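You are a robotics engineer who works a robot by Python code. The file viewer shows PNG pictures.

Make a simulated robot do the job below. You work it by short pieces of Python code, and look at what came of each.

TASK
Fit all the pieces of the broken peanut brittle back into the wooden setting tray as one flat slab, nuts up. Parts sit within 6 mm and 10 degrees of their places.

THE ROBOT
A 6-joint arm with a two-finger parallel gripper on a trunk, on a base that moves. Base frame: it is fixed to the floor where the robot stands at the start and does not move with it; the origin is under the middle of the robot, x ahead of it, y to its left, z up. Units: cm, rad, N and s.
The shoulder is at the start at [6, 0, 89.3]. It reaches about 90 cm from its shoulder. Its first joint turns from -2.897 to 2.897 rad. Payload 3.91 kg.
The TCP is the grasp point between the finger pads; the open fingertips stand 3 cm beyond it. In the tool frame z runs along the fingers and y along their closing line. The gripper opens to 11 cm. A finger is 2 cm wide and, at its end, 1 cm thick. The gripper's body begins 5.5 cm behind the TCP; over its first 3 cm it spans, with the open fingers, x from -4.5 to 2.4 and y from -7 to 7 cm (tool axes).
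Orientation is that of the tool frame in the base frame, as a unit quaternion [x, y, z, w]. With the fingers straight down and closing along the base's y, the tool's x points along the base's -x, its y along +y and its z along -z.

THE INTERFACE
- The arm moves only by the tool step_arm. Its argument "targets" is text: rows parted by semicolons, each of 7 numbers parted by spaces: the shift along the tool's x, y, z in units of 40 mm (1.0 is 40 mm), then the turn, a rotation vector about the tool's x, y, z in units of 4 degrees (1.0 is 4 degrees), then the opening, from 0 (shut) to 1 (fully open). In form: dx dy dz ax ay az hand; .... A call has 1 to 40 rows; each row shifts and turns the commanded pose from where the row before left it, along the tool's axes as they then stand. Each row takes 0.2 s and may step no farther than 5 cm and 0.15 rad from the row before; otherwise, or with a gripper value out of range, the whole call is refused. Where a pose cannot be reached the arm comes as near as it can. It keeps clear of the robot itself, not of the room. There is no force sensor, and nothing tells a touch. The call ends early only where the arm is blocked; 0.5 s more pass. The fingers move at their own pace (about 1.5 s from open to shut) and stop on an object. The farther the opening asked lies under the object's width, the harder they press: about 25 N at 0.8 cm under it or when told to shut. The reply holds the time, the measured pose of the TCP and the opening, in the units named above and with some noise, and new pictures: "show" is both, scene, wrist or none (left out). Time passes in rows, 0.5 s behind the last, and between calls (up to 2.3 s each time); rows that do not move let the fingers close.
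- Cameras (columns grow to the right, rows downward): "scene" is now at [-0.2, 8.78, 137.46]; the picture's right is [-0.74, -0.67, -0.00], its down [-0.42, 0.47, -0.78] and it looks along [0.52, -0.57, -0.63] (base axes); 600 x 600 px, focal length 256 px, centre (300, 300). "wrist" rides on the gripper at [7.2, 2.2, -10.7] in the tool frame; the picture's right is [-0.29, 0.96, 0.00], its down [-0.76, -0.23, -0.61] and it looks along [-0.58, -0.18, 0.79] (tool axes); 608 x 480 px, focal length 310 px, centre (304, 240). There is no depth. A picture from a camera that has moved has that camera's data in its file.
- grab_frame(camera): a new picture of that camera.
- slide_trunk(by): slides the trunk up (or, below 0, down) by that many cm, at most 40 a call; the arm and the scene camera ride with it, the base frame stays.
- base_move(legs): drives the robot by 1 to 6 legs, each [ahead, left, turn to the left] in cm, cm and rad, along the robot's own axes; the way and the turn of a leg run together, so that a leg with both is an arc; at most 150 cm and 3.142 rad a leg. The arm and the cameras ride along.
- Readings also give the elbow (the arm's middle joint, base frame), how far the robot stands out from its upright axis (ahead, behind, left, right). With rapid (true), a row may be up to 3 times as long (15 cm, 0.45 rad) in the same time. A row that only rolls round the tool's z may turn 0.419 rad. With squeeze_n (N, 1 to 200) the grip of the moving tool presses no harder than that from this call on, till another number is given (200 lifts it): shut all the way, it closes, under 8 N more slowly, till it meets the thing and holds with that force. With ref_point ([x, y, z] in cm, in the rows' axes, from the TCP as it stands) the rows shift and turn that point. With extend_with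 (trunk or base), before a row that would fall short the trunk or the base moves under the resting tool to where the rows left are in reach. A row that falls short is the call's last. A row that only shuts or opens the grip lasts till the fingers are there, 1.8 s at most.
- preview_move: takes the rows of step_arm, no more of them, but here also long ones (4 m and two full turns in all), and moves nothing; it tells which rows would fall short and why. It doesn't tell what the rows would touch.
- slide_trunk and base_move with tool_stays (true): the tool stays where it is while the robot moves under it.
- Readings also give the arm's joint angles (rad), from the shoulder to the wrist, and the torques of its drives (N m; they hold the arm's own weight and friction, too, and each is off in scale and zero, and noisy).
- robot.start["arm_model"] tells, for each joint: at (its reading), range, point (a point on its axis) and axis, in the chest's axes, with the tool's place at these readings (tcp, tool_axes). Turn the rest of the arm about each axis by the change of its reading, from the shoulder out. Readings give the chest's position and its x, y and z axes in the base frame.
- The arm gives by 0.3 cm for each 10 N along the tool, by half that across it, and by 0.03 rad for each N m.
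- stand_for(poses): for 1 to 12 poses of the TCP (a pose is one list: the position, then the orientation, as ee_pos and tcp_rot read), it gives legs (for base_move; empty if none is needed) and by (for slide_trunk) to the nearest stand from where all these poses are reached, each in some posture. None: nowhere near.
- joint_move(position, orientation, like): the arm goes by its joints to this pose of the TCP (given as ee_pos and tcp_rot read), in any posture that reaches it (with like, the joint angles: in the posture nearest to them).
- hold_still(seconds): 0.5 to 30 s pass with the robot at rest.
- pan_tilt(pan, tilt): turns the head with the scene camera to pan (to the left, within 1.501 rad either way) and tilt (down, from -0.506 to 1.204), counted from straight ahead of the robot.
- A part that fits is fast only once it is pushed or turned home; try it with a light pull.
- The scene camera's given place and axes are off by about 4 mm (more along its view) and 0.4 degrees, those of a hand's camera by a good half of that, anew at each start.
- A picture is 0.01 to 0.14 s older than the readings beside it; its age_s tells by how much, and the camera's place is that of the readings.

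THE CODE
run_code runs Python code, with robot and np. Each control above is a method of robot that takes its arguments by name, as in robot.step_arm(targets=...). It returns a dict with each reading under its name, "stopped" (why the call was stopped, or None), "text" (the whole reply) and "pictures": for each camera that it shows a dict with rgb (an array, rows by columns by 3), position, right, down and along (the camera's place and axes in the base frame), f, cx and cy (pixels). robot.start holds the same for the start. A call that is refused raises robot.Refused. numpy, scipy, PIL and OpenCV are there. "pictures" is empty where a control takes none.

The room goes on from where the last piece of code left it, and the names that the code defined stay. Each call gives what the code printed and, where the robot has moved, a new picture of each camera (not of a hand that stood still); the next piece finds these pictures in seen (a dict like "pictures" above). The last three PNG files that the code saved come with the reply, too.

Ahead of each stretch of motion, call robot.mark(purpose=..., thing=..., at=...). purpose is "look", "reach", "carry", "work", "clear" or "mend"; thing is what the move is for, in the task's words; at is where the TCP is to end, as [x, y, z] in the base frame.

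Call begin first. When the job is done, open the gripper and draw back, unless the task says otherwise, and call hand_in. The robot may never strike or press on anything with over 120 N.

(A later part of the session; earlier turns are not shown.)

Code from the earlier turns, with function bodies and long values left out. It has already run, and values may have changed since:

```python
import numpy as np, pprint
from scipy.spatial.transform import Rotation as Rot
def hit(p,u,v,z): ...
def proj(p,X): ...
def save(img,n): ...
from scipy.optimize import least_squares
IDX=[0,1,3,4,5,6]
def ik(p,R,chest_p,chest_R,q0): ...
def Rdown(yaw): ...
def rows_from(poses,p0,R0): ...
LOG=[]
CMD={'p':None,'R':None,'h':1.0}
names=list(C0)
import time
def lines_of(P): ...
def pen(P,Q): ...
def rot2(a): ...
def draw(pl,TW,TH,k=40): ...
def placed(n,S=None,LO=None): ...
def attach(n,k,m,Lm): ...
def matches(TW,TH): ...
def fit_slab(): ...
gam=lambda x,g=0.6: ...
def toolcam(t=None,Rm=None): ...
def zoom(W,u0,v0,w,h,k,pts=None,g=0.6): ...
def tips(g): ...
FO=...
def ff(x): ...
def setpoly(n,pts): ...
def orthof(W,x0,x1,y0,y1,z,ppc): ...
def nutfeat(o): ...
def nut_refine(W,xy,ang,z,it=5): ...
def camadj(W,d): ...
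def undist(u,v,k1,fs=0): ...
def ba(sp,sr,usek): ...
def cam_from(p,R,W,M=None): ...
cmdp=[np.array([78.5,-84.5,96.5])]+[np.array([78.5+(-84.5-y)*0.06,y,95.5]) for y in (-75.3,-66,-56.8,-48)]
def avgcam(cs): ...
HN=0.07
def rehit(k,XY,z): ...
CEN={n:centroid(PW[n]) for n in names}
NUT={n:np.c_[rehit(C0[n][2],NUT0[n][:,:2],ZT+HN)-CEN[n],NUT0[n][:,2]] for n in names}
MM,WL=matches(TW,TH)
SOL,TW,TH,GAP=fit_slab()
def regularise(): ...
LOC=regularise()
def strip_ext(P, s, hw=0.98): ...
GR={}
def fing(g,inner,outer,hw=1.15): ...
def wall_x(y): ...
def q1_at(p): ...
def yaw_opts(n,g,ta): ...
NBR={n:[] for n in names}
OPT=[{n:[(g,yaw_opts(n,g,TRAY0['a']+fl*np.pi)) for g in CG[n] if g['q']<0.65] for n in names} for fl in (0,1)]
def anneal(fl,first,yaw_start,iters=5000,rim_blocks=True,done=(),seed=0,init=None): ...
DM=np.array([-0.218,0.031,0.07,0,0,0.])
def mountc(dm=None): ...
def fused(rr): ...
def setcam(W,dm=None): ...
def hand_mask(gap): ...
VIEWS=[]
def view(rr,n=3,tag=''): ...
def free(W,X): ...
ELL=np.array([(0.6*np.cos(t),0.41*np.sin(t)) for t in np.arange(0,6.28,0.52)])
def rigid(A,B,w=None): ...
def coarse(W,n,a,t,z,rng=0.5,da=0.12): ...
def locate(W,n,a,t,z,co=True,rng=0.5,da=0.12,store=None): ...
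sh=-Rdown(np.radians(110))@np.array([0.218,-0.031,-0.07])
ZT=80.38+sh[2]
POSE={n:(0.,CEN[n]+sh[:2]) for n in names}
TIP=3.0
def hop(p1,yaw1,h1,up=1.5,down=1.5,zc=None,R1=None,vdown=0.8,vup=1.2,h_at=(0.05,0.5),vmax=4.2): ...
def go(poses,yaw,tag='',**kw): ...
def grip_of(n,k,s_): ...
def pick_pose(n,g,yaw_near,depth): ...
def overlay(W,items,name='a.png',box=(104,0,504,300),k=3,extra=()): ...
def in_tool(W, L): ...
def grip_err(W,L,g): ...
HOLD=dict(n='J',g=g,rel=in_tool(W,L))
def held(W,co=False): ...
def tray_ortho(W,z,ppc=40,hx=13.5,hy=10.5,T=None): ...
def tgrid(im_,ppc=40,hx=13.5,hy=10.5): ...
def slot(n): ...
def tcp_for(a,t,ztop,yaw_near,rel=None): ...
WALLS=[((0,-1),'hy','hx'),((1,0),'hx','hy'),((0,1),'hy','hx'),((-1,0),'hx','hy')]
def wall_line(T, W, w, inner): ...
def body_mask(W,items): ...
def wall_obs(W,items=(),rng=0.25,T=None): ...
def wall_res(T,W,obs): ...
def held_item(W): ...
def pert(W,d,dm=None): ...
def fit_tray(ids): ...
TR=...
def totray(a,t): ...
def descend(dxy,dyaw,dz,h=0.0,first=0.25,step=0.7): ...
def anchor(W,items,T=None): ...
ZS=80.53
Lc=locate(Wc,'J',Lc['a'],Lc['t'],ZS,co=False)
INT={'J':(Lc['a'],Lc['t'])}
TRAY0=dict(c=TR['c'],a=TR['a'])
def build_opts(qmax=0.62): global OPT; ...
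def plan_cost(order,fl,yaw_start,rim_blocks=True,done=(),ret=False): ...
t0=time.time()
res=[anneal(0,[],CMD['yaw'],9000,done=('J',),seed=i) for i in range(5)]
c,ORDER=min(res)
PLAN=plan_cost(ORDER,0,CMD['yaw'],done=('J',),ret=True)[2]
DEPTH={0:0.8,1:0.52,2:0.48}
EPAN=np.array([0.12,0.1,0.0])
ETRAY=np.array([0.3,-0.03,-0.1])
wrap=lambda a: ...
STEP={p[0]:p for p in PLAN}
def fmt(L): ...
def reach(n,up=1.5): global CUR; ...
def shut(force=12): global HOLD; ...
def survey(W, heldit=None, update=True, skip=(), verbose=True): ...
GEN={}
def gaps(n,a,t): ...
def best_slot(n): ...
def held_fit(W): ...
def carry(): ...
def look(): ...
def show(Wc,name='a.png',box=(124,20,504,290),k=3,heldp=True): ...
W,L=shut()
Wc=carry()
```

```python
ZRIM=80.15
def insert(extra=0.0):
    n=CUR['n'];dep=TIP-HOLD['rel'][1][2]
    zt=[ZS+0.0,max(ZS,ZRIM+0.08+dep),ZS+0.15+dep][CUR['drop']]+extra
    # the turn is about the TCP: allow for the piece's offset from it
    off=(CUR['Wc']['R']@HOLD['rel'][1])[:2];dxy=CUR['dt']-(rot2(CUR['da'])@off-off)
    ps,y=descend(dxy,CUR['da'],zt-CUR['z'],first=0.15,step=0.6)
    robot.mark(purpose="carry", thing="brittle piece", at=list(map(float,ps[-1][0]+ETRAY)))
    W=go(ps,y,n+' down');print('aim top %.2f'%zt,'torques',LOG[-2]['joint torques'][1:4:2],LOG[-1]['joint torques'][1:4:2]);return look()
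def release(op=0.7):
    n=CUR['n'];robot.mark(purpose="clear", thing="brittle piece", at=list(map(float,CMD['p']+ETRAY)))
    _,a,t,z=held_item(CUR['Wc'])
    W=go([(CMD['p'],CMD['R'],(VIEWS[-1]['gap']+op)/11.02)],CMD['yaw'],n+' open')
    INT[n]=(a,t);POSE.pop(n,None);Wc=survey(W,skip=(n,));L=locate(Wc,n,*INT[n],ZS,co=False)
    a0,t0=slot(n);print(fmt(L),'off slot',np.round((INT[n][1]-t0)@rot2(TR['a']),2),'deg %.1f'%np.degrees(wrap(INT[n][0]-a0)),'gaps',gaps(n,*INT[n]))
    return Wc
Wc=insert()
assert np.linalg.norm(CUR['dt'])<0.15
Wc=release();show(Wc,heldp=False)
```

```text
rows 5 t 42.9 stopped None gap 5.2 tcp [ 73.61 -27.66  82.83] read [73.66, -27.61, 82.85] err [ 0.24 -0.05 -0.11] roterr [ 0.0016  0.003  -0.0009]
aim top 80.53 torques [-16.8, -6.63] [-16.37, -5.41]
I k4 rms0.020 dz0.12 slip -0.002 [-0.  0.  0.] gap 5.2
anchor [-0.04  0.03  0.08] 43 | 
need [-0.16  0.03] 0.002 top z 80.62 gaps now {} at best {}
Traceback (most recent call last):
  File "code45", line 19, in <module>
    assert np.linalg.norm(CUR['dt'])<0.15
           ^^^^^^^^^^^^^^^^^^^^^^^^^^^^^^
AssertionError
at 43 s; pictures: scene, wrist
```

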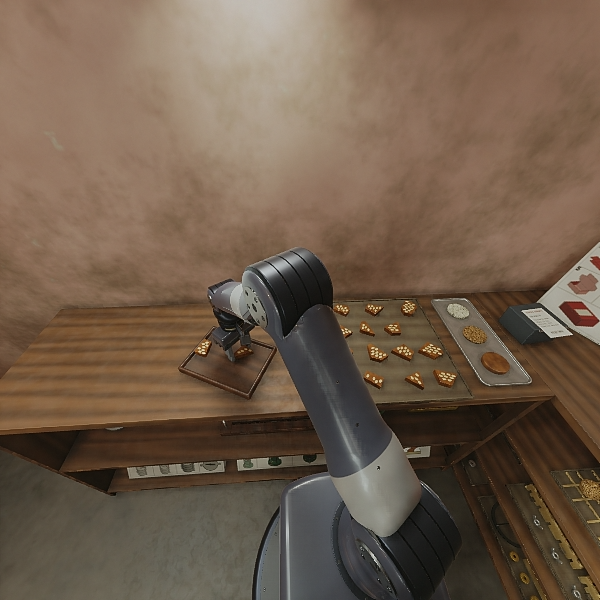

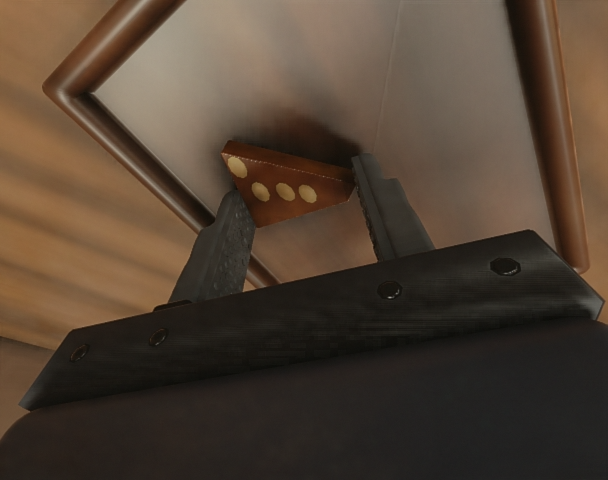

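```python
CH=(np.mean([l['chest position'] for l in LOG],0),np.mean([l['chest axes'] for l in LOG],0).T)
def ikq(p,R,q0): return ik(p,R,*CH,q0)[0]
prev=None;DATA=[]
cm=[(cmdp[k],Rdown(np.radians(110))) for k in range(5)]+[W['cmd'] for W in VIEWS[5:]]
for k,(W,rr) in enumerate(zip(VIEWS,LOG)):
    qc=ikq(*cm[k],rr['joint angles']);qa=ikq(W['p'],W['R'],rr['joint angles']);qr=np.array(rr['joint angles'])
    print('%-10s'%W['tag'],'move',np.round((qc-prev)[IDX]*1000).astype(int) if prev is not None else '','err',np.round((qa-qc)[IDX]*1000,1),'read',np.round((qr-qc)[IDX]*1000,1),'tq',np.array(rr['joint torques'])[IDX],rr['trunk travel left (down, up)'][0])
    prev=qc
```

```text
survey     move  err [-2.9  5.1 -6.7 -4.3  2.4  7.1] read [-6.4  2.8 -7.1 -4.7  4.  11.3] tq [-3.000e-02 -1.493e+01 -8.230e+00 -2.000e-02  1.600e-01  1.000e-02] -42.3
survey     move [-162  -96  187    0  -92  162] err [-4.8 -2.9  5.4 -6.4 -1.2 10.6] read [-7.  -2.7  1.8 -6.7  4.  13.1] tq [ -0.15 -13.17  -8.19   0.11   0.2    0.04] -42.3
survey     move [-188  -65  101    0  -36  188] err [-3.8  2.3 -6.5 -4.9  5.9  9.5] read [-6.8  3.  -7.  -4.6  7.4 13.9] tq [ -0.23 -11.62  -7.96   0.06   0.21   0.1 ] -42.3
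survey     move [-200  -20   30    0  -10  200] err [-2.4  4.1 -5.3 -4.3  4.6  8.1] read [-5.5  4.1 -7.3 -4.4  6.8 10.6] tq [ -0.14 -11.37  -7.6    0.08   0.11  -0.03] -42.3
survey     move [-191   23  -36    0   12  191] err [-2.   5.2 -5.8 -2.5  3.7  6.4] read [-4.6  7.1 -8.7 -3.1  6.5  9.6] tq [ -0.41 -12.68  -7.49   0.04   0.14   0.05] -42.3
at J       move [  34   76  376    0 -452 -710] err [ -2.7   4.3 -10.4   1.1   8.6   5.3] read [ -4.4   4.5 -12.9   0.4  11.1   8. ] tq [ -0.42 -11.69  -5.44   0.     0.19   0.2 ] -42.3
J shut     move [ 4 -7 13  0 -6 -4] err [-6.9  0.3 -4.  -5.6  0.6 15.8] read [-6.2  4.1 -8.4 -4.6  2.1 15.9] tq [ -0.3  -11.59  -4.36  -0.02   0.03   0.14] -42.3
over tray  move [-389   86 -490   -1  404 1816] err [  3.3   9.9 -14.7  -1.6   3.9  -3.4] read [  2.6  11.2 -17.1  -2.6   4.   -3.3] tq [ -0.52 -15.46  -7.12   0.08   0.1    0.06] -42.3
J hover    move [-175  384 -506    0  121  184] err [  1.    9.7 -14.2  -1.    4.7  -1.4] read [  0.9   8.9 -15.6  -0.2   6.9  -2.9] tq [-4.600e-01 -2.094e+01 -7.790e+00 -1.000e-02  2.100e-01  5.000e-02] -42.3
J down     move [  1  18  22   0 -40   6] err [  3.    5.1 -12.8   1.1   8.1  -3.3] read [  2.    7.5 -18.2  -0.2  10.9  -2.4] tq [ -1.26 -19.34  -6.83   0.08   0.07   0.04] -42.3
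J open     move [0 0 0 0 0 0] err [  3.1   7.9 -10.8  -0.4   3.9  -2.6] read [  4.   11.5 -20.2  -0.2  10.9  -2.4] tq [ -0.59 -20.57  -7.76   0.     0.1    0.13] -42.3
at I       move [1235  -82  176    2  -93 -600] err [ 1.2  2.2 -6.9 -0.4  9.4 -1.1] read [-2.2 -0.6 -2.3 -3.9  7.7  3.2] tq [-8.400e-01 -1.885e+01 -7.000e+00 -1.000e-02  1.200e-01  1.300e-01] -42.3
I shut     move [-3  2 -2  0  0 10] err [ 1.9 -0.8 -4.3  0.6  8.8 -4. ] read [-1.6 -5.  -0.  -1.9  7.8  2.6] tq [-2.500e-01 -1.861e+01 -7.810e+00 -1.000e-02  2.600e-01  4.000e-02] -42.3
I hover    move [-1107  -178   259    -1   -83   720] err [ 2.3  4.2 -4.3  5.4  0.9 -3.3] read [ 2.1  4.5 -7.7  4.5  2.3 -1.7] tq [ -0.36 -16.8   -6.63   0.05   0.08   0.06] -42.3
I down     move [  4  36   4   0 -39 -11] err [ 4.8  6.6 -9.2  4.4  3.9 -5.4] read [  3.6   7.9 -13.2   4.5   8.4  -4.9] tq [ -0.33 -16.37  -5.41   0.04   0.09   0.03] -42.3
at 43 s; pictures: none, as the robot has not moved
```

```python
def nudge(gain=0.85,dz=0.0,tag='nudge'):
    off=(CUR['Wc']['R']@HOLD['rel'][1])[:2];da=CUR['da']*gain*(abs(CUR['da'])>0.006);dxy=gain*CUR['dt']-(rot2(da)@off-off)
    y=CMD['yaw']+da;print('nudge',np.round(dxy,2),round(da,3),round(dz,2))
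    go([(CMD['p']+np.r_[dxy,dz],Rdown(y),0.0)],y,CUR['n']+' '+tag);return look()
Wc=nudge()
if np.linalg.norm(CUR['dt'])<0.11:
    Wc=release();show(Wc,heldp=False)
```

```text
nudge [-0.13  0.02] 0.0 0.0
rows 1 t 43.3 stopped None gap 5.2 tcp [ 73.53 -27.44  82.88] read [73.57, -27.39, 82.99] err [ 0.3   0.15 -0.06] roterr [ 0.0023  0.0032 -0.0018]
I k4 rms0.020 dz0.13 slip -0.0 [ 0. -0. -0.] gap 5.2
anchor [-0.   -0.11 -0.02] 43 | 
need [-0.12 -0.05] 0.003 top z 80.62 gaps now {} at best {}
at 43 s; pictures: scene, wrist
```

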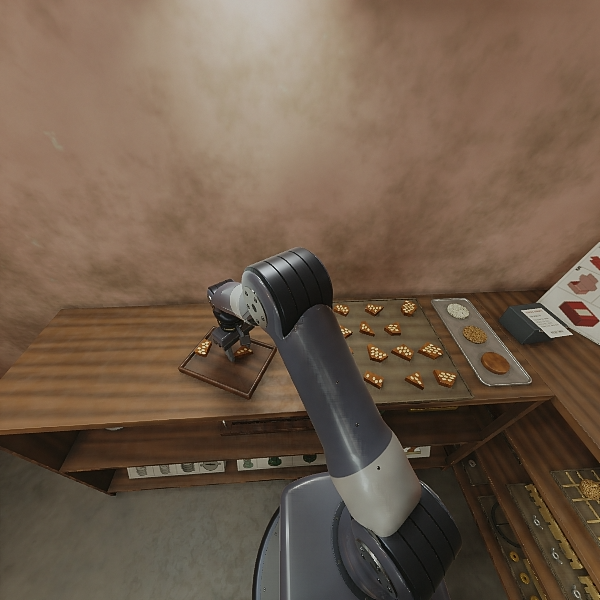

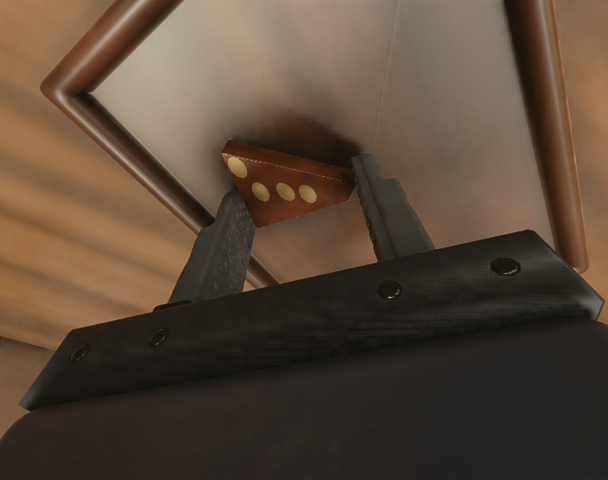

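```python
Wc=nudge(gain=0.7,dz=0.14)
if np.linalg.norm(CUR['dt'])<0.11:
    Wc=release();show(Wc,heldp=False)
```

```text
nudge [-0.08 -0.04] 0.0 0.14
rows 1 t 43.8 stopped None gap 5.2 tcp [ 73.35 -27.5   82.95] read [73.34, -27.44, 82.95] err [ 0.2   0.13 -0.13] roterr [-0.001   0.0015 -0.0007]
I k4 rms0.018 dz0.11 slip 0.003 [-0.  0. -0.] gap 5.2
anchor [ 0.05 -0.03  0.01] 44 | 
need [ 0.03 -0.07] -0.002 top z 80.67 gaps now {} at best {}
rows 1 t 44.4 stopped None gap 5.92 tcp [ 73.32 -27.54  82.98] read [73.3, -27.47, 82.98] err [ 0.16  0.09 -0.11] roterr [-0.0019  0.0024 -0.001 ]
anchor [ 0.05 -0.05  0.01] 45 | I k4 mv0.03 dz0.19
I k4 rms0.025 dz0.20 off slot [-0.03 -0.03] deg -0.1 gaps {}
at 44 s; pictures: scene, wrist, a.png
```

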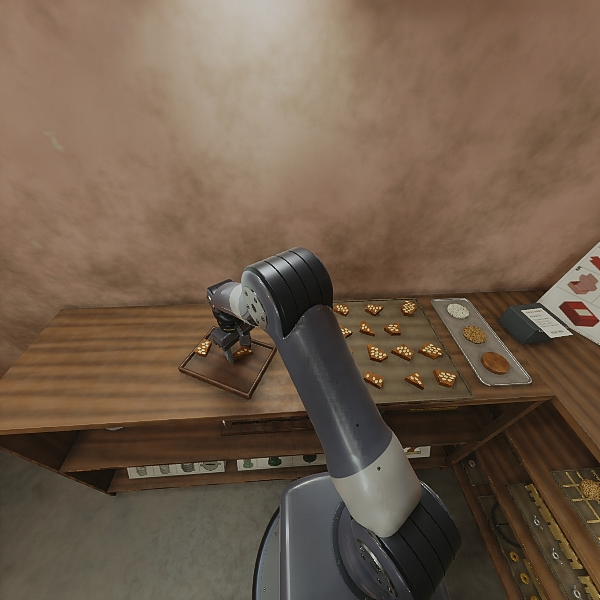

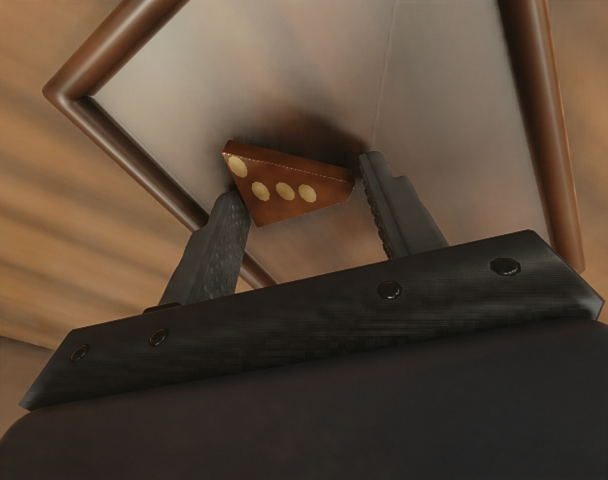

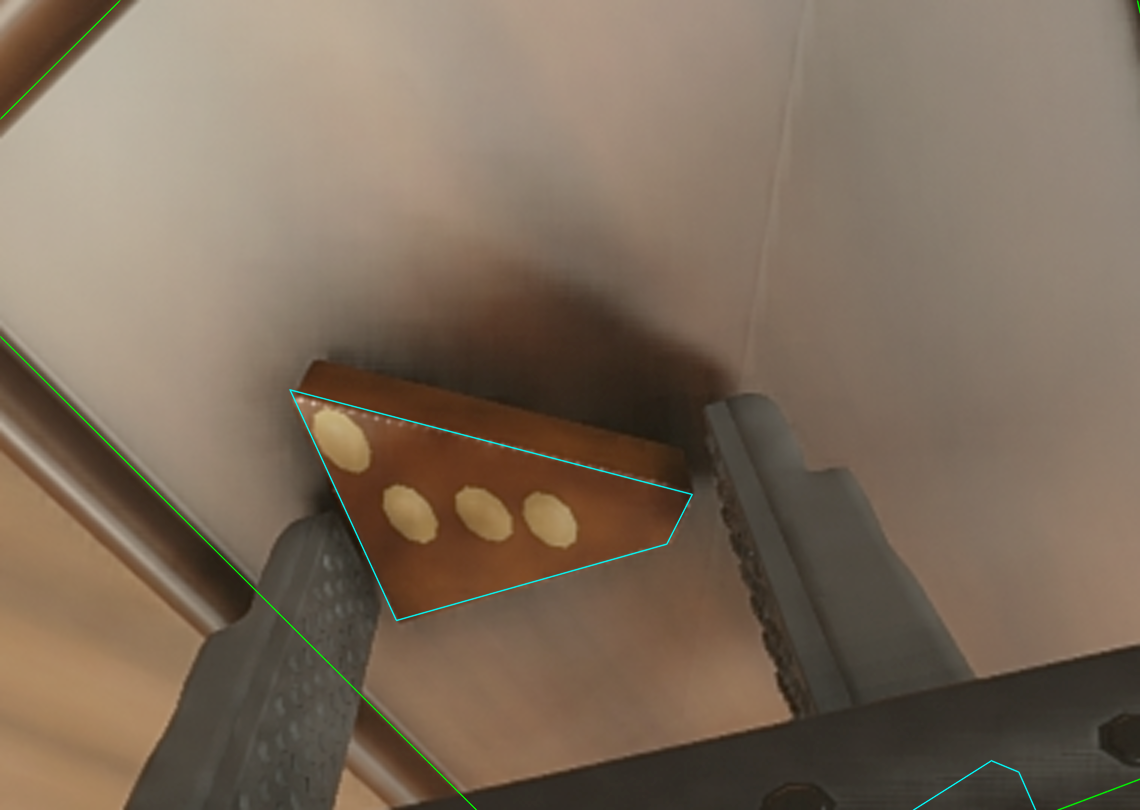

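```python
def hitv(W,uv,z):
    uv=np.asarray(uv);d=W['along']+np.outer((uv[:,0]-304)/310.2,W['right'])+np.outer((uv[:,1]-240)/310.2,W['down']);o=W['position']
    return (o+d*((z-o[2])/d[:,2])[:,None])[:,:2]
FIL=0.0
def wall_res(T,W,obs):
    if not len(obs): return np.zeros(0)
    r_=np.zeros(len(obs));key=np.array([q[0]*2+q[1] for q in obs]);uv=np.array([q[3] for q in obs])
    for k in set(key):
        nn,d,z,kind=wall_line(T,W,k//2,k%2);m=key==k
        r_[m]=(hitv(W,uv[m],z)-T['c'])@nn-d
    return r_
_wl=wall_line
def wall_line(T,W,w,inner):
    nn,d,z,kind=_wl(T,W,w,inner)
    return nn,d-(T.get('fil',0) if kind=='j' else 0),z,kind
CEN0={n:CEN[n]+sh[:2] for n in names}
def bundle():
    ids=[k for k,W in enumerate(VIEWS) if W['obs'] or W.get('walls')]
    keys=sorted({(n,'tray' if s_.startswith('tray') and s_[4:] in ('','0') else s_) for k in ids for (n,s_) in VIEWS[k]['obs']})
    kx={k:i for i,k in enumerate(keys)};TK=['hx','hy','th','zr','r','zc','fil'];TR.setdefault('fil',0.08)
    p0=[(0.,CEN0[n]) if s_=='pan' else INT[n] for n,s_ in keys]
    x0=np.r_[DM,ZT,ZS,0,0.09,0.955,TR['c'],TR['a'],[TR[k] for k in TK],np.concatenate([np.r_[a,t] for a,t in p0]),np.zeros(6*len(ids))];o1=21;o2=o1+3*len(keys)
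    def un(x):
        T=dict(TR);T['c']=x[11:13];T['a']=x[13];T.update(zip(TK,x[14:21]));T['zf']=x[7]-1.52;return T
    def f(x):
        T=un(x);r_=[];d=x[o2:].reshape(-1,6);pp=x[o1:o2].reshape(-1,3)
        for i,k in enumerate(ids):
            W=VIEWS[k];Wp=pert(dict(p=W['p'],R=W['R']),d[i],x[:6])
            for (n,s_),(J_,uv) in W['obs'].items():
                q=pp[kx[n,'tray' if s_.startswith('tray') and s_[4:] in ('','0') else s_]]
                r_.append((hitv(Wp,uv,(x[6] if s_=='pan' else x[7])+HN)-(NUT[n][J_,:2]*(1+x[8])@rot2(q[0]).T+q[1:])).ravel()/0.03)
            r_.append(wall_res(T,Wp,W.get('walls',[]))/0.1)
        Tc=toolcam(*mountc(x[:6]))
        r_.append(np.concatenate([proj(Tc,[sx*x[10],sy*(g_/2+x[9]),2.97])-[u,v] for sx,sy,g_,u,v in FO])/0.5)
        return np.r_[np.concatenate(r_),(d[:,:3]/0.05).ravel(),(d[:,3:]/0.0015).ravel(),x[:3]/0.25,x[3:6]/0.004,(T['r']-0.45)/0.1,(T['fil']-0.08)/0.05,(x[7]-x[6]-0.27)/0.05]
    s_=least_squares(f,x0,loss='soft_l1',max_nfev=25,x_scale='jac');x=s_.x;sd=np.sqrt(np.diag(np.linalg.pinv(s_.jac.T@s_.jac)))
    print('DM',np.round(x[:6],4),'sd',np.round(sd[:6],4));print('ZT ZS scale e hw',np.round(x[6:11],4),np.round(sd[6:11],4));T=un(x);print({k:np.round(v,3) for k,v in T.items()},np.round(sd[11:21],3))
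    return x,T,{k:x[o1+3*i:o1+3*i+3] for k,i in kx.items()}
VIEWS[9]['walls']=wall_obs(VIEWS[9],[('J',*INT['J'],ZS)])
t0=time.time();xb,Tb,Pb=bundle();print(time.time()-t0)
for (n,s_),q in Pb.items():
    print(n,s_,np.round(q-(np.r_[0,CEN0[n]] if s_=='pan' else np.r_[INT[n][0],INT[n][1]]),3),end='; ')
```

```text
DM [-0.1445 -0.0146 -0.0412 -0.0035 -0.0011 -0.0016] sd [0.0363 0.0266 0.0604 0.0014 0.0014 0.0011]
ZT ZS scale e hw [8.04252e+01 8.07087e+01 9.00000e-04 1.20000e-01 9.64400e-01] [0.0684 0.0699 0.002  0.0215 0.0149]
{'c': array([ 71.892, -24.569]), 'a': np.float64(-1.947), 'hx': np.float64(10.751), 'hy': np.float64(7.806), 'th': np.float64(1.146), 'zf': np.float64(79.189), 'zr': np.float64(80.076), 'r': np.float64(0.463), 'zc': np.float64(78.417), 'fil': np.float64(0.104)} [0.029 0.035 0.002 0.037 0.035 0.045 0.094 0.099 0.106 0.036]
15.292317390441895
A pan [ 0.003 -0.077 -0.062]; B pan [ 0.001 -0.098 -0.089]; C pan [ 0.001 -0.001 -0.074]; D pan [-0.001 -0.112 -0.099]; E pan [ 0.001 -0.071 -0.069]; F pan [ 0.008 -0.052 -0.051]; G pan [ 0.009 -0.037 -0.076]; H pan [ 0.005  0.024 -0.092]; I pan [-0.004 -0.085 -0.087]; I tray [-0.001 -0.098 -0.018]; J pan [ 0.004 -0.066 -0.093]; J tray [ 0.    -0.108 -0.089]; K pan [-0.001 -0.04  -0.08 ]; L pan [ 0.001 -0.015 -0.095]; M pan [-0.007 -0.014 -0.088]; N pan [-0.001 -0.087 -0.077]; O pan [ 0.003 -0.075 -0.081]; P pan [ 0.001 -0.046 -0.097]; Q pan [ 0.    -0.066 -0.091]; R pan [-0.001 -0.11  -0.069];
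at 44 s; pictures: none, as the robot has not moved
```

```python
def adopt(xb,Tb,Pb):
    global DM,ZT,ZS,TR
    DM=xb[:6].copy();ZT=xb[6];ZS=xb[7];TR=Tb
    for (n,s_),q in Pb.items():
        if s_=='pan' and n in POSE: POSE[n]=(q[0],q[1:].copy())
        if s_==('tray' if GEN.get(n,0)==0 else 'tray%d'%GEN[n]) and n in INT: INT[n]=(q[0],q[1:].copy())
    for W in VIEWS: setcam(W)
adopt(xb,Tb,Pb);TIP=2.98;ZS=80.68;TR['zf']=ZS-1.52
for n in INT: print(n,np.round((INT[n][1]-slot(n)[1])@rot2(TR['a']),2),gaps(n,*INT[n]))
EPAN=np.array([0.0,0.05,0.05]);ETRAY=np.array([0.2,0.03,-0.13])
from scipy.optimize import minimize
def clear_list(n,a,t):
    P=LOC[n]@rot2(a).T+t;out=[]
    for m in INT:
        if m!=n and np.linalg.norm(INT[m][1]-t)<8: out.append(-pen(P,LOC[m]@rot2(INT[m][0]).T+INT[m][1]))
    Q=(P-TR['c'])@rot2(TR['a']);out+=[WX-np.abs(Q[:,0]).max(),WY-np.abs(Q[:,1]).max()]
    return np.array(out)
WX,WY=10.80,7.84
def entry_slot(n,cap=0.24):
    a,t=best_slot(n)
    f=lambda x:np.r_[np.maximum(0,cap-clear_list(n,a+x[0],t+x[1:]))**1.5*10,x[0]*2,x[1:]*0.35]
    x=least_squares(f,np.zeros(3),diff_step=None,x_scale=[0.01,0.03,0.03]).x;return a+x[0],t+x[1:]
def top_near(n):
    a,t=best_slot(n);return ZS if any(m in INT and m!=n for m in gaps(n,a,t)) else max(ZRIM,ZS-0.45)
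def carry():
    n=CUR['n'];a,t=entry_slot(n);p,y=tcp_for(a,t,top_near(n)+1.52+0.35,CUR['yl'])
    ps=hop(p-ETRAY,y,0.0,up=2.0,down=1.2,zc=89)
    pv=robot.preview_move(targets=rows_from(ps,CMD['p'],CMD['R']))['text'];assert pv.startswith('every'),pv
    robot.mark(purpose="carry", thing="brittle piece", at=[float(p[0]),float(p[1]),float(p[2]-1.5)])
    W=go(ps,y,n+' hover');return look()
def look():
    W=VIEWS[-1];n=CUR['n'];L=held_fit(W);rel=in_tool(W,L)
    print(fmt(L),'slip',round(wrap(rel[0]-HOLD['rel'][0]),3),np.round(rel[1]-HOLD['rel'][1],2),'gap',W['gap'])
    CUR['slip']=np.linalg.norm(rel[1]-HOLD['rel'][1])
    if L['k']>=3: HOLD['rel']=rel
    Wc=survey(W,held_item(W));_,a,t,z=held_item(Wc);ab,tb=best_slot(n);ae,te=entry_slot(n)
    CUR.update(Wc=Wc,dt=tb-t,da=wrap(ab-a),z=z,dte=te-t,dae=wrap(ae-a),cl=clear_list(n,a,t).min(),cle=clear_list(n,ae,te).min())
    print('to final',np.round(tb-t,2),round(wrap(ab-a),3),'to entry',np.round(te-t,2),round(wrap(ae-a),3),'top-ZS %.2f'%(z-ZS),'clear now %.2f entry %.2f'%(CUR['cl'],CUR['cle']),'gaps now',gaps(n,a,t),'final',gaps(n,ab,tb))
    return Wc
W,L=reach('A',up=1.7)
W,L=shut()
Wc=carry();show(Wc)
```

```text
J [0.2  0.05] {'#x': 0.28}
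I [-0.04 -0.03] {}
rows 15 t 47.7 stopped None gap 5.7 tcp [ 89.23 -50.87  82.91] read [89.2, -50.85, 82.94] err [ 0.29 -0.09  0.08] roterr [0.0028 0.0026 0.0043]
A k6 rms0.011 dz-0.03 off [0.05 0.  ] 0.0 | [('B k5 rms0.008 dz-0.09', array([ 0.06, -0.03])), ('E k4 rms0.018 dz-0.08', array([0.02, 0.  ]))]
grip err [-0.22  0.13] -0.004 depth 0.48
rows 2 t 49.2 stopped None gap 4.33 tcp [ 88.99 -50.69  82.83] read [89.03, -50.6, 82.86] err [ 0.27 -0.04  0.05] roterr [-0.0001 -0.001   0.0008]
A k6 rms0.012 dz0.01 gap-w -0.05 grip err [-0.03 -0.06] -0.001 depth 0.56
rows 18 t 53.1 stopped None gap 4.33 tcp [ 62.42 -30.26  84.78] read [62.45, -30.17, 84.74] err [0.14 0.09 0.13] roterr [ 0.0008  0.0003 -0.0019]
A k6 rms0.038 dz-0.40 slip 0.002 [0.04 0.   0.  ] gap 4.33
anchor [-0.04  0.05 -0.06] 17 | 
to final [ 0.09 -0.19] -0.0 to entry [ 0.1  -0.18] -0.0 top-ZS 1.60 clear now -0.07 entry 0.07 gaps now {'#x': 0.24, '#y': -0.06} final {'#x': 0.1, '#y': 0.1}
at 53 s; pictures: scene, wrist, a.png
```

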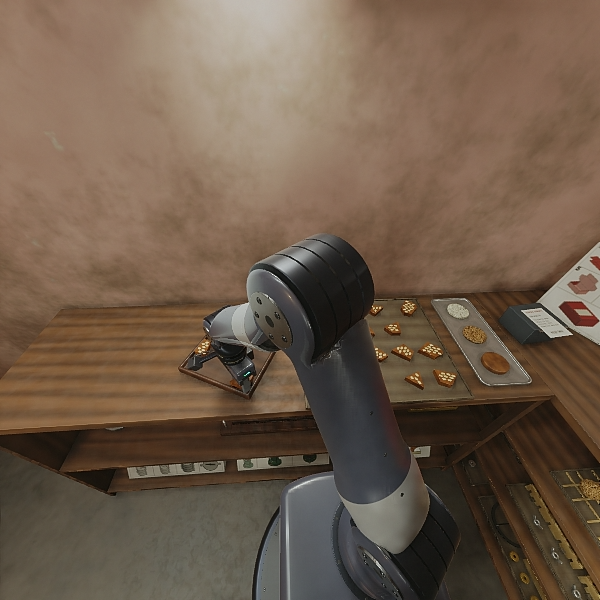

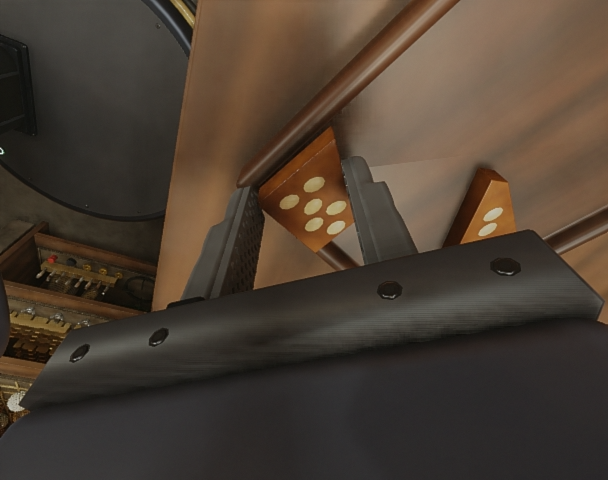

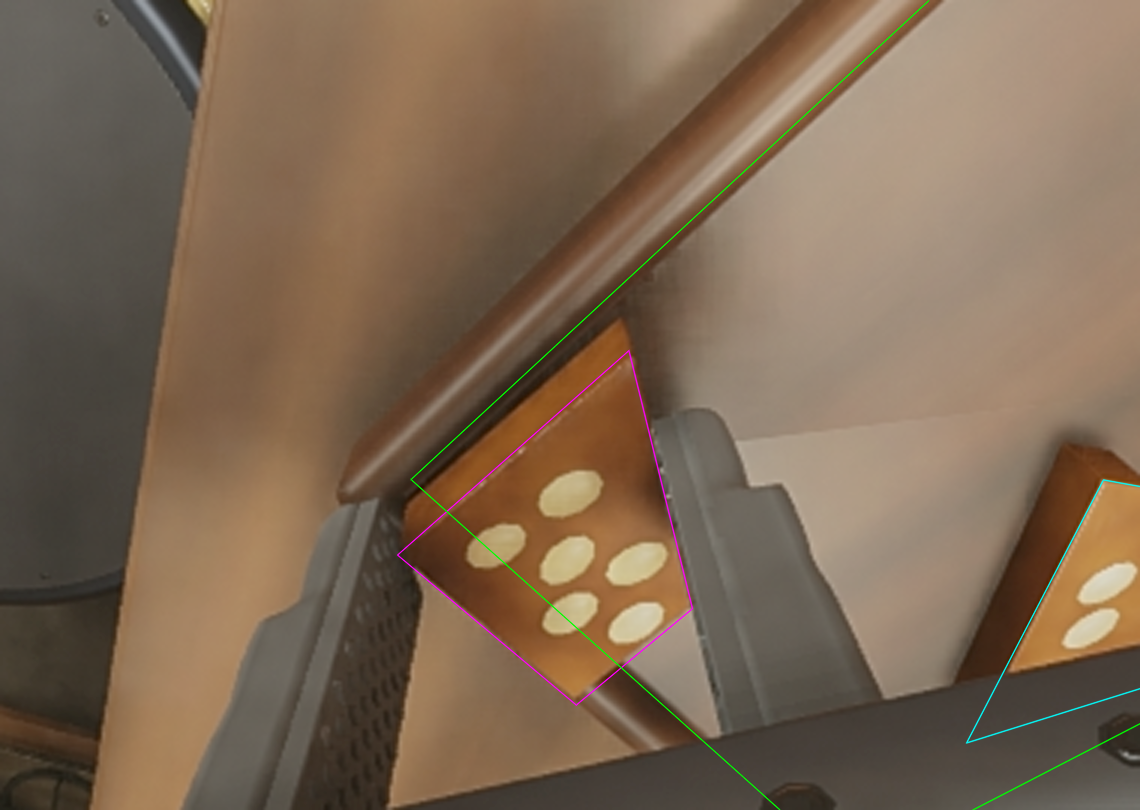

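```python
def pose6(W,n,L,prior=0.15):
    # full pose of a piece from its nuts; returns rotation and centre of its top face (world)
    A=np.c_[NUT[n][L['J'],:2],np.full(L['k'],HN)]
    def un(x): return Rot.from_rotvec([x[3],x[4],0]).as_matrix()@Rot.from_euler('z',L['a']+x[5]).as_matrix(),np.r_[L['t'],L['z']]+x[:3]
    def f(x):
        R,t=un(x);return np.r_[(proj(W,A@R.T+t)-L['uv']).ravel()/0.3,x[3:5]/prior,x[2]/0.15]
    s_=least_squares(f,np.zeros(6));R,t=un(s_.x);sd=np.sqrt(np.diag(np.linalg.inv(s_.jac.T@s_.jac)))
    tl=W['R'].T@np.r_[s_.x[3:5],0]
    return R,t,'tilt about tool x,y deg %s +-%s dz %.2f rms px %.2f'%(np.round(np.degrees(tl[:2]),1),np.round(np.degrees(sd[3:5]),1),s_.x[2],np.sqrt(np.mean(s_.fun[:-3]**2))*0.3)
for k in (-3,-2,-1):
    W=VIEWS[k];L=held(W,co=True);print(W['tag'],pose6(W,'A',L)[2])
a=zoom(VIEWS[-2],230,110,150,160,5,g=0.7);b=zoom(VIEWS[-1],230,110,150,160,5,g=0.7);save(np.hstack([a,b]),'a.png')
```

```text
at A tilt about tool x,y deg [-1.1  0.4] +-[0.9 1.2] dz -0.08 rms px 0.11
A shut tilt about tool x,y deg [-1.3  0.4] +-[0.9 1.2] dz 0.02 rms px 0.10
A hover tilt about tool x,y deg [-0.7  2.8] +-[1.1 0.9] dz -0.13 rms px 0.06
at 53 s; pictures: a.png
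```

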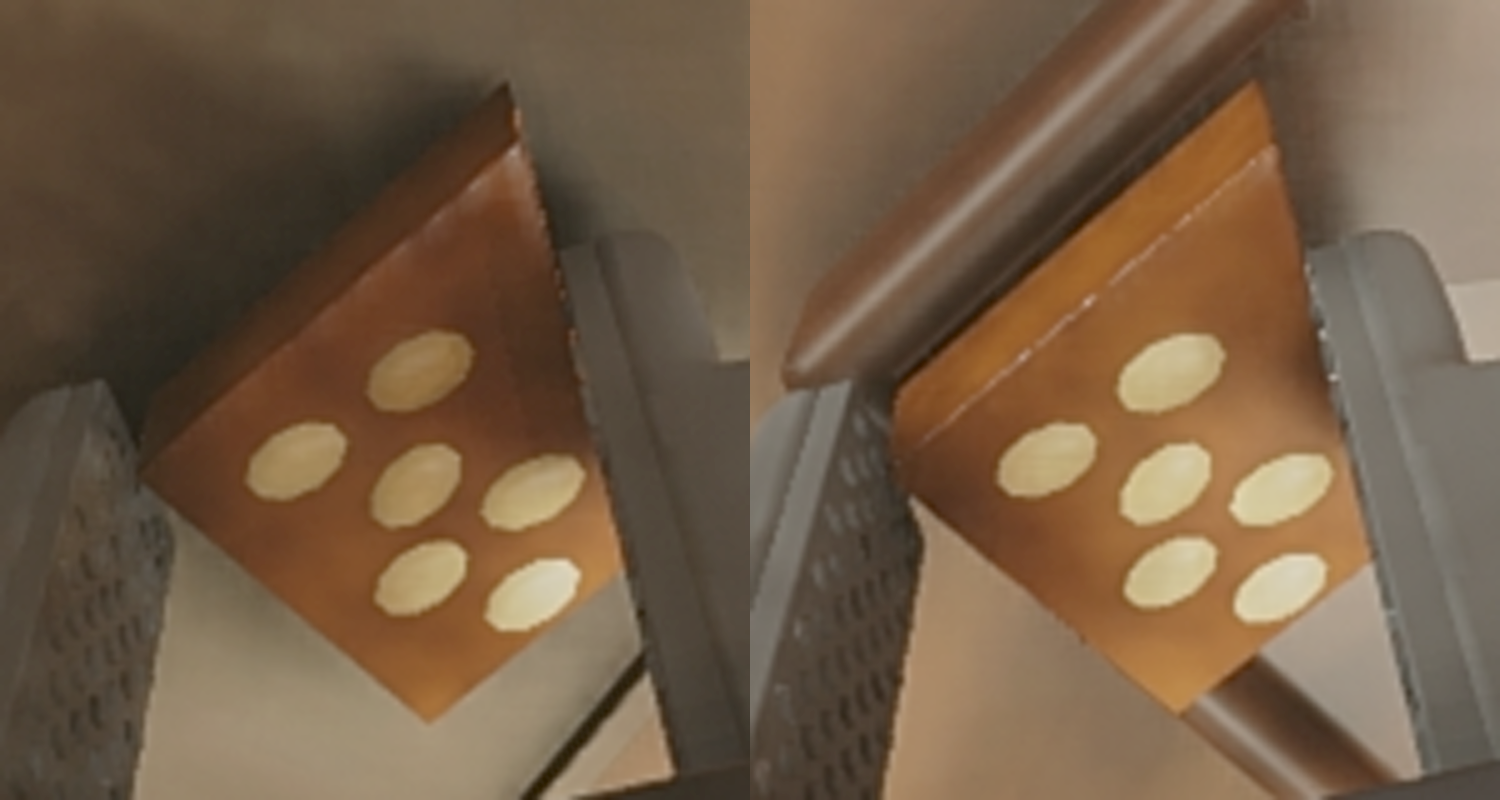

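```python
def entry_slot(n,cap=0.24):
    a,t=best_slot(n)
    f=lambda x:np.sum(np.maximum(0,cap-clear_list(n,a+x[0],t+x[1:]))**3)*100+(x[0]*2)**2+0.12*(x[1:]**2).sum()
    x=minimize(f,np.zeros(3),method='Nelder-Mead',options=dict(initial_simplex=np.r_[np.zeros((1,3)),np.diag([0.01,0.06,0.06])],xatol=2e-3,fatol=1e-5)).x
    return a+x[0],t+x[1:]
def set_ref(W,L):
    # nuts in the tool frame, as they lay flat when the fingers shut
    X=np.c_[hitv(W,L['uv'],L['z']+HN),np.full(L['k'],L['z']+HN)]
    HOLD['ref']=dict(zip(L['J'],(X-W['p'])@W['R']));HOLD['rel0']=in_tool(W,L);HOLD['up0']=W['R'].T@np.array([0,0,1.]);HOLD['R0']=W['R'].T@Rot.from_euler('z',L['a']).as_matrix()
    HOLD['gc']=np.array([0,0,HOLD['rel0'][1][2]+0.3])
def inhand(W,L):
    J_=[j for j in L['J'] if j in HOLD['ref']];A=np.array([HOLD['ref'][j] for j in J_])-HOLD['gc'];uv=np.array([L['uv'][L['J'].index(j)] for j in J_]);Tc=toolcam(*mountc())
    f=lambda x:np.r_[(proj(Tc,A@Rot.from_rotvec(x[3:]).as_matrix().T+HOLD['gc']+x[:3])-uv).ravel()/0.25,x[:3]/[0.05,0.04,0.05],x[3:]/[0.01,0.06,0.01]]
    x=least_squares(f,np.zeros(6),loss='soft_l1').x;Rd=Rot.from_rotvec(x[3:]).as_matrix()
    HOLD['Rp']=Rd@HOLD['R0'];HOLD['tp']=Rd@(HOLD['rel0'][1]-HOLD['gc'])+HOLD['gc']+x[:3];HOLD['x']=x;return x
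def held_world(W,depth=0.0):
    R=W['R']@HOLD['Rp'];t=W['p']+W['R']@HOLD['tp'];return np.arctan2(R[1,0]-R[0,1],R[0,0]+R[1,1]),t-R[:,2]*depth,R
def look():
    W=VIEWS[-1];n=CUR['n'];L=held_fit(W);x=inhand(W,L) if L['k']>=2 else HOLD['x']
    if L['k']>=3: HOLD['rel']=in_tool(W,L)
    print(fmt(L),'slip',np.round(x[:3],2),'deg',np.round(np.degrees(x[3:]),1),'gap',W['gap'])
    Wc=survey(W,held_item(W));a,t3,R=held_world(Wc,1.2);z=held_world(Wc)[1][2];t=t3[:2];ab,tb=best_slot(n);ae,te=entry_slot(n)
    CUR.update(Wc=Wc,dt=tb-t,da=wrap(ab-a),z=z,dte=te-t,dae=wrap(ae-a),cl=clear_list(n,a,t).min(),cle=clear_list(n,ae,te).min(),t=t,a=a,tilt=np.degrees(np.arccos(R[2,2])),depth=TIP-(HOLD['rel0'][1][2]+x[2]))
    print('to final',np.round(tb-t,2),round(wrap(ab-a),3),'to entry',np.round(te-t,2),round(wrap(ae-a),3),'top-ZS %.2f tilt %.1f'%(z-ZS,CUR['tilt']),'clear now %.2f entry %.2f'%(CUR['cl'],CUR['cle']),'gaps now',gaps(n,a,t),'final',gaps(n,ab,tb))
    return Wc
def insert(extra=0.0,lateral=True):
    n=CUR['n'];dep=CUR['depth']
    zt=[ZS+0.04,max(ZS+0.04,ZRIM+0.08+dep),ZS+0.15+dep][CUR['drop']]+extra
    off=CUR['t']-CUR['Wc']['p'][:2];p0=CMD['p'];y0=CMD['yaw']
    def at(dt,da,z):
        return (p0+np.r_[dt-(rot2(da)@off-off),z-CUR['z']],Rdown(y0+da),0.0)
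    ze=top_near(n)+1.52;k=1.0*lateral
    ps=[at(k*CUR['dte'],k*CUR['dae'],min(CUR['z']-0.04,ze+0.25)),at(k*CUR['dte'],k*CUR['dae'],ze),at(k*CUR['dte'],k*CUR['dae'],ze-0.4)]
    same=np.linalg.norm(CUR['dt']-CUR['dte'])<0.05
    dt,da=(k*CUR['dte'],k*CUR['dae']) if same else (CUR['dt']-(1-k)*CUR['dte'],CUR['da']-(1-k)*CUR['dae'])
    if ze-0.4-zt>0.5: ps.append(at(dt,da,(ze-0.4+zt)/2-0.05))
    ps.append(at(dt,da,zt))
    robot.mark(purpose="carry", thing="brittle piece", at=list(map(float,ps[-1][0]+ETRAY)))
    W=go(ps,y0+da,n+' down');print('aim top-ZS %.2f'%(zt-ZS),'torques',LOG[-2]['joint torques'][1:4:2],LOG[-1]['joint torques'][1:4:2]);return look()
_shut=shut
def shut(force=15):
    W,L=_shut(force);set_ref(W,L);inhand(W,L);return W,L
W=VIEWS[-2];set_ref(W,held(W,co=True))
Wc=look()
Wc=insert();show(Wc)
```

```text
A k6 rms0.038 dz-0.40 slip [ 0.   -0.    0.04] deg [0.1 2.9 0.4] gap 4.33
anchor [-0.04  0.05 -0.06] 17 | 
to final [ 0.1  -0.18] 0.009 to entry [ 0.3  -0.08] 0.009 top-ZS 1.52 tilt 3.0 clear now -0.10 entry 0.23 gaps now {'#x': 0.21, '#y': -0.09} final {'#x': 0.1, '#y': 0.1}
rows 5 t 54.6 stopped None gap 4.33 tcp [ 62.6  -30.52  83.22] read [62.54, -30.62, 83.27] err [0.23 0.02 0.03] roterr [-0.0006  0.0001  0.0007]
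aim top-ZS 0.07 torques [-12.22, -6.21] [-12.33, -4.85]
A k6 rms0.037 dz-0.39 slip [ 0.   -0.    0.05] deg [0.1 2.8 0.4] gap 4.33
anchor [-0.    0.    0.02] 16 | 
to final [-0.08  0.21] -0.004 to entry [0.12 0.32] -0.004 top-ZS 0.08 tilt 2.8 clear now -0.12 entry 0.23 gaps now {'#x': -0.08, '#y': 0.24} final {'#x': 0.1, '#y': 0.1}
at 55 s; pictures: scene, wrist, a.png
```

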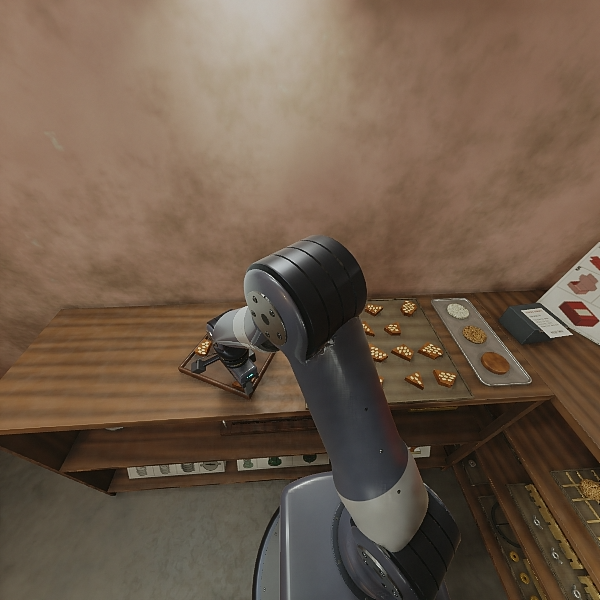

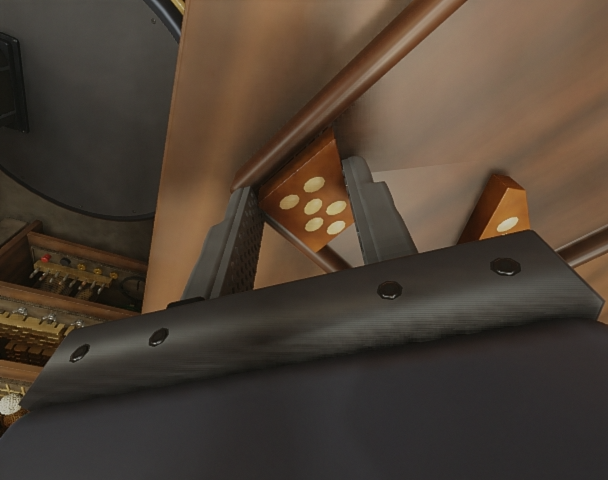

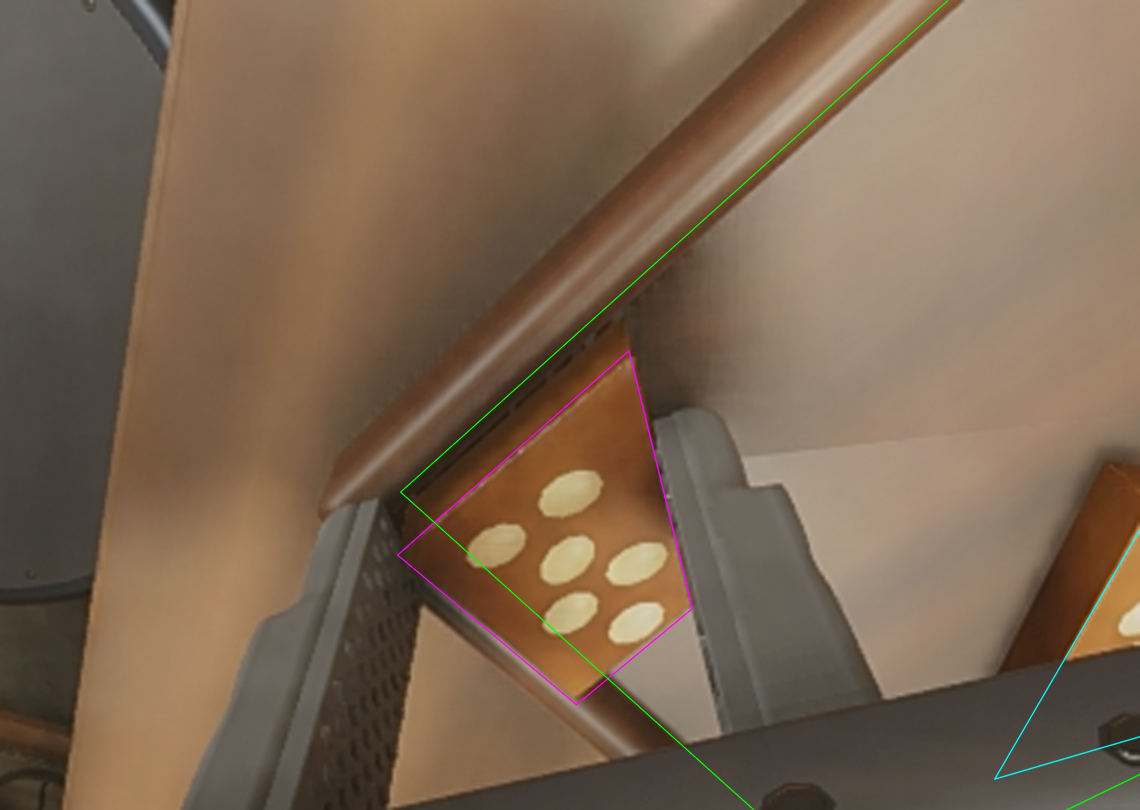

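```python
def nuts_seen(W,m,z=None):
    z=ZS if z is None else z;a,t=INT[m];J_=[];B=[]
    for j,q in enumerate(NUT[m]):
        xy=rot2(a)@q[:2]+t;X=np.c_[ELL@rot2(a+q[2]).T+xy,np.full(len(ELL),z+HN)]
        if ((X-W['position'])@W['along']).min()<2 or not free(W,X): continue
        xy2,iou,ct,_=nut_refine(W,xy,a+q[2],z+HN,it=7)
        if iou>0.78 and np.linalg.norm(xy2-xy)<0.3: J_.append(j);B.append(xy2)
    return J_,(proj(W,np.c_[B,np.full(len(B),z+HN)]) if B else None)
def survey(W,heldit=None,update=True,skip=(),verbose=True):
    items=[(m,*INT[m],ZS) for m in INT]+([heldit] if heldit else [])
    W['mask0']=W.get('mask0',W['mask'])
    if heldit: W['mask']=body_mask(dict(W,mask=W['mask0']),[heldit])
    o=wall_obs(W,items);Ls={}
    for m in INT:
        J_,uv=nuts_seen(W,m)
        X=np.c_[NUT[m][:,:2]@rot2(INT[m][0]).T+INT[m][1],np.full(len(NUT[m]),ZS)]
        nv=sum(free(W,x[None]) for x in X) if ((X-W['position'])@W['along']).min()>2 else 0
        if m in skip or (nv>=4 and len(J_)<nv-2):
            L=locate(W,m,*INT[m],ZS,rng=0.4,da=0.08)
            if L['k']>len(J_) or (m in skip and L['k']>=2): J_,uv=L['J'],L['uv']
        if J_: Ls[m]=dict(J=J_,uv=uv);W['obs'][m,'tray%d'%GEN.get(m,0)]=(J_,uv)
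    W['mask']=W['mask0']
    def f(d):
        Wp=pert(dict(p=W['p'],R=W['R']),d);r_=[wall_res(TR,Wp,o)/0.08]
        for m,L in Ls.items():
            if m not in skip: r_.append((hitv(Wp,L['uv'],ZS+HN)-(NUT[m][L['J'],:2]@rot2(INT[m][0]).T+INT[m][1])).ravel()/(0.04*len(L['J'])**0.3))
        return np.r_[np.concatenate(r_),d[:3]/0.06,d[3:]/0.0015]
    d=least_squares(f,np.zeros(6),loss='soft_l1').x;Wc=pert(W,d);W['d']=d;txt=[]
    for m,L in Ls.items():
        B=hitv(Wc,L['uv'],ZS+HN);A=NUT[m][L['J'],:2];a=INT[m][0];sp=np.sqrt(((A-A.mean(0))**2).sum());rms=0;dz=0
        if len(A)>1:
            a2,t2=rigid(A,B);rms=np.sqrt(((A@rot2(a2).T+t2-B)**2).sum(1).mean());a=a+wrap(a2-a)*(1.0 if m in skip else sp**2/(sp**2+3.0))
            dz=(Wc['position'][2]-ZS)*(1-sp/np.sqrt(((B-B.mean(0))**2).sum()))
        t=B.mean(0)-rot2(a)@A.mean(0);mv=np.linalg.norm(t-INT[m][1])
        txt.append('%s%d mv%.2f'%(m,len(A),mv)+(' rms%.2f dz%.2f'%(rms,dz) if rms>0.035 and len(A)>3 else ''))
        if update and len(A)>1:
            w=1.0 if (m in skip or mv>0.12) else 0.5
            INT[m]=(INT[m][0]+w*(a-INT[m][0]),INT[m][1]+w*(t-INT[m][1]))
    if verbose: print('anchor',np.round(d[:3],2),len(o),'|','; '.join(txt))
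    return Wc
for k in (-2,-1):
    W=VIEWS[k];Wc=survey(W,held_item(W),update=False);a,t3,R=held_world(Wc,1.2);print(np.round(t3,2),np.round(Wc['p']-W['cmd'][0],2),gaps('A',a,t3[:2]))
Wc=look()
CUR['dt']=np.array([-0.69,0.72])*0.1;CUR['da']=0
Wc=nudge(gain=1.0)
```

```text
anchor [-0.04  0.03 -0.07] 17 | I1 mv0.01
[ 63.14 -30.43  80.99] [0.12 0.16 0.04] {'#x': 0.19, '#y': -0.08}
anchor [-0.    0.    0.01] 16 | 
[ 63.32 -30.81  79.56] [ 0.2  -0.03  0.06] {'#x': -0.08, '#y': 0.24}
A k6 rms0.037 dz-0.39 slip [ 0.   -0.    0.05] deg [0.1 2.8 0.4] gap 4.33
anchor [-0.    0.    0.01] 16 | 
to final [-0.08  0.21] -0.004 to entry [0.12 0.32] -0.004 top-ZS 0.08 tilt 2.8 clear now -0.12 entry 0.23 gaps now {'#x': -0.08, '#y': 0.24} final {'#x': 0.1, '#y': 0.1}
nudge [-0.07  0.07] 0.0 0.0
rows 1 t 55.0 stopped None gap 4.33 tcp [ 62.63 -30.49  83.33] read [62.6, -30.44, 83.29] err [ 0.33 -0.02  0.14] roterr [-0.0036 -0.0033 -0.0016]
A k6 rms0.035 dz-0.37 slip [ 0.   -0.    0.04] deg [0.1 2.8 0.4] gap 4.33
anchor [-0.09  0.02 -0.  ] 14 | 
to final [-0.04  0.1 ] -0.001 to entry [0.16 0.2 ] -0.001 top-ZS 0.13 tilt 2.6 clear now -0.02 entry 0.23 gaps now {'#x': 0.02, '#y': 0.16} final {'#x': 0.1, '#y': 0.1}
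at 55 s; pictures: scene, wrist
```

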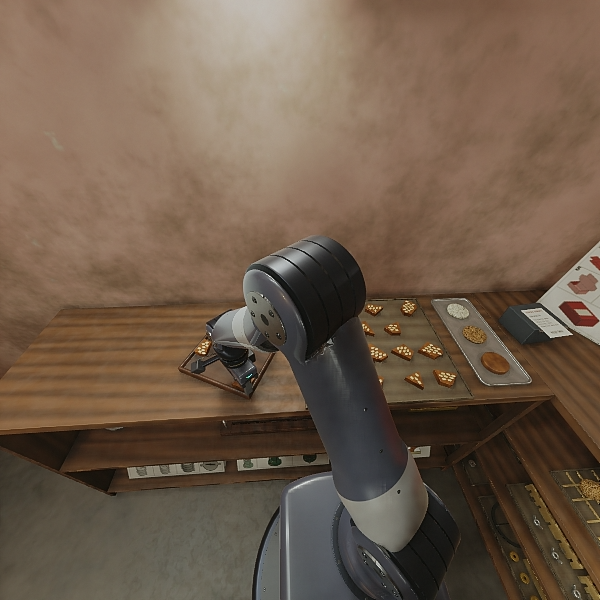

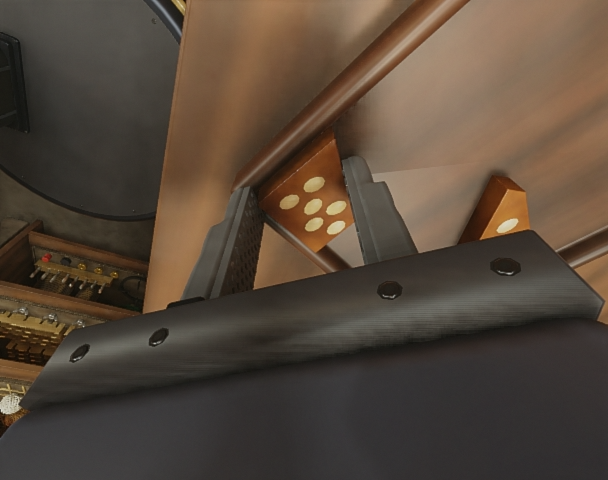

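```python
def release(op=0.7):
    n=CUR['n'];robot.mark(purpose="clear", thing="brittle piece", at=list(map(float,CMD['p']+ETRAY)))
    a,t=CUR['a'],CUR['t']
    W=go([(CMD['p'],CMD['R'],(VIEWS[-1]['gap']+op)/11.02)],CMD['yaw'],n+' open')
    INT[n]=(a,t);POSE.pop(n,None);Wc=survey(W,skip=(n,));L=locate(Wc,n,*INT[n],ZS,co=False)
    a0,t0=slot(n);print(fmt(L),'off slot',np.round((INT[n][1]-t0)@rot2(TR['a']),2),'deg %.1f'%np.degrees(wrap(INT[n][0]-a0)),'gaps',gaps(n,*INT[n]),'|',pose6(Wc,n,L)[2] if L['k']>3 else '')
    CUR['seat']=L
    return Wc
Wc=release();show(Wc,'b.png',box=(184,80,424,280),k=3,heldp=False)
assert abs(CUR['seat']['zs']-ZS)<0.3
W,L=reach('F',up=1.5)
W,L=shut()
Wc=carry();show(Wc)
```

```text
rows 1 t 55.6 stopped None gap 5.05 tcp [ 62.47 -30.56  83.21] read [62.38, -30.48, 83.22] err [ 0.16 -0.09  0.02] roterr [-0.0046 -0.0012 -0.0003]
anchor [ 0.03  0.07 -0.02] 20 | A6 mv0.03
A k6 rms0.009 dz-0.08 off slot [0.08 0.05] deg 0.5 gaps {'#x': -0.01, '#y': 0.11} | tilt about tool x,y deg [-0.7  0. ] +-[1.2 1. ] dz -0.07 rms px 0.05
rows 16 t 59.3 stopped None gap 7.38 tcp [ 83.17 -60.02  82.98] read [83.19, -60.0, 82.88] err [ 0.09 -0.03  0.14] roterr [0.0005 0.0022 0.0035]
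F k8 rms0.022 dz0.02 off [-0.02  0.09] -0.0 | [('K k10 rms0.008 dz-0.05', array([0.02, 0.08])), ('L k9 rms0.009 dz-0.02', array([-0.04,  0.1 ]))]
grip err [-0.12  0.17] -0.003 depth 0.48
rows 2 t 60.1 stopped None gap 6.08 tcp [ 83.13 -59.79  82.99] read [83.01, -59.76, 82.86] err [0.17 0.03 0.19] roterr [-0.0032  0.0005 -0.0019]
F k8 rms0.024 dz0.10 gap-w -0.01 grip err [ 0.02 -0.04] 0.006 depth 0.48
rows 14 t 63.5 stopped None gap 0.0 tcp [ 76.56 -30.81  85.27] read [76.54, -30.78, 85.17] err [0.29 0.14 0.09] roterr [-0.0019  0.0039 -0.0033]
F k0 rms9.000 dz0.00 slip [0. 0. 0.] deg [0. 0. 0.] gap 0.0
anchor [-0.07  0.03 -0.  ] 45 | I4 mv0.09; A2 mv0.05
to final [0.25 0.16] 0.005 to entry [-0.01 -0.19] 0.005 top-ZS 2.04 tilt 0.2 clear now 0.08 entry 0.21 gaps now {'I': 0.08, '#y': 0.26} final {'I': 0.18, '#y': 0.1}
at 63 s; pictures: scene, wrist, b.png, a.png
```

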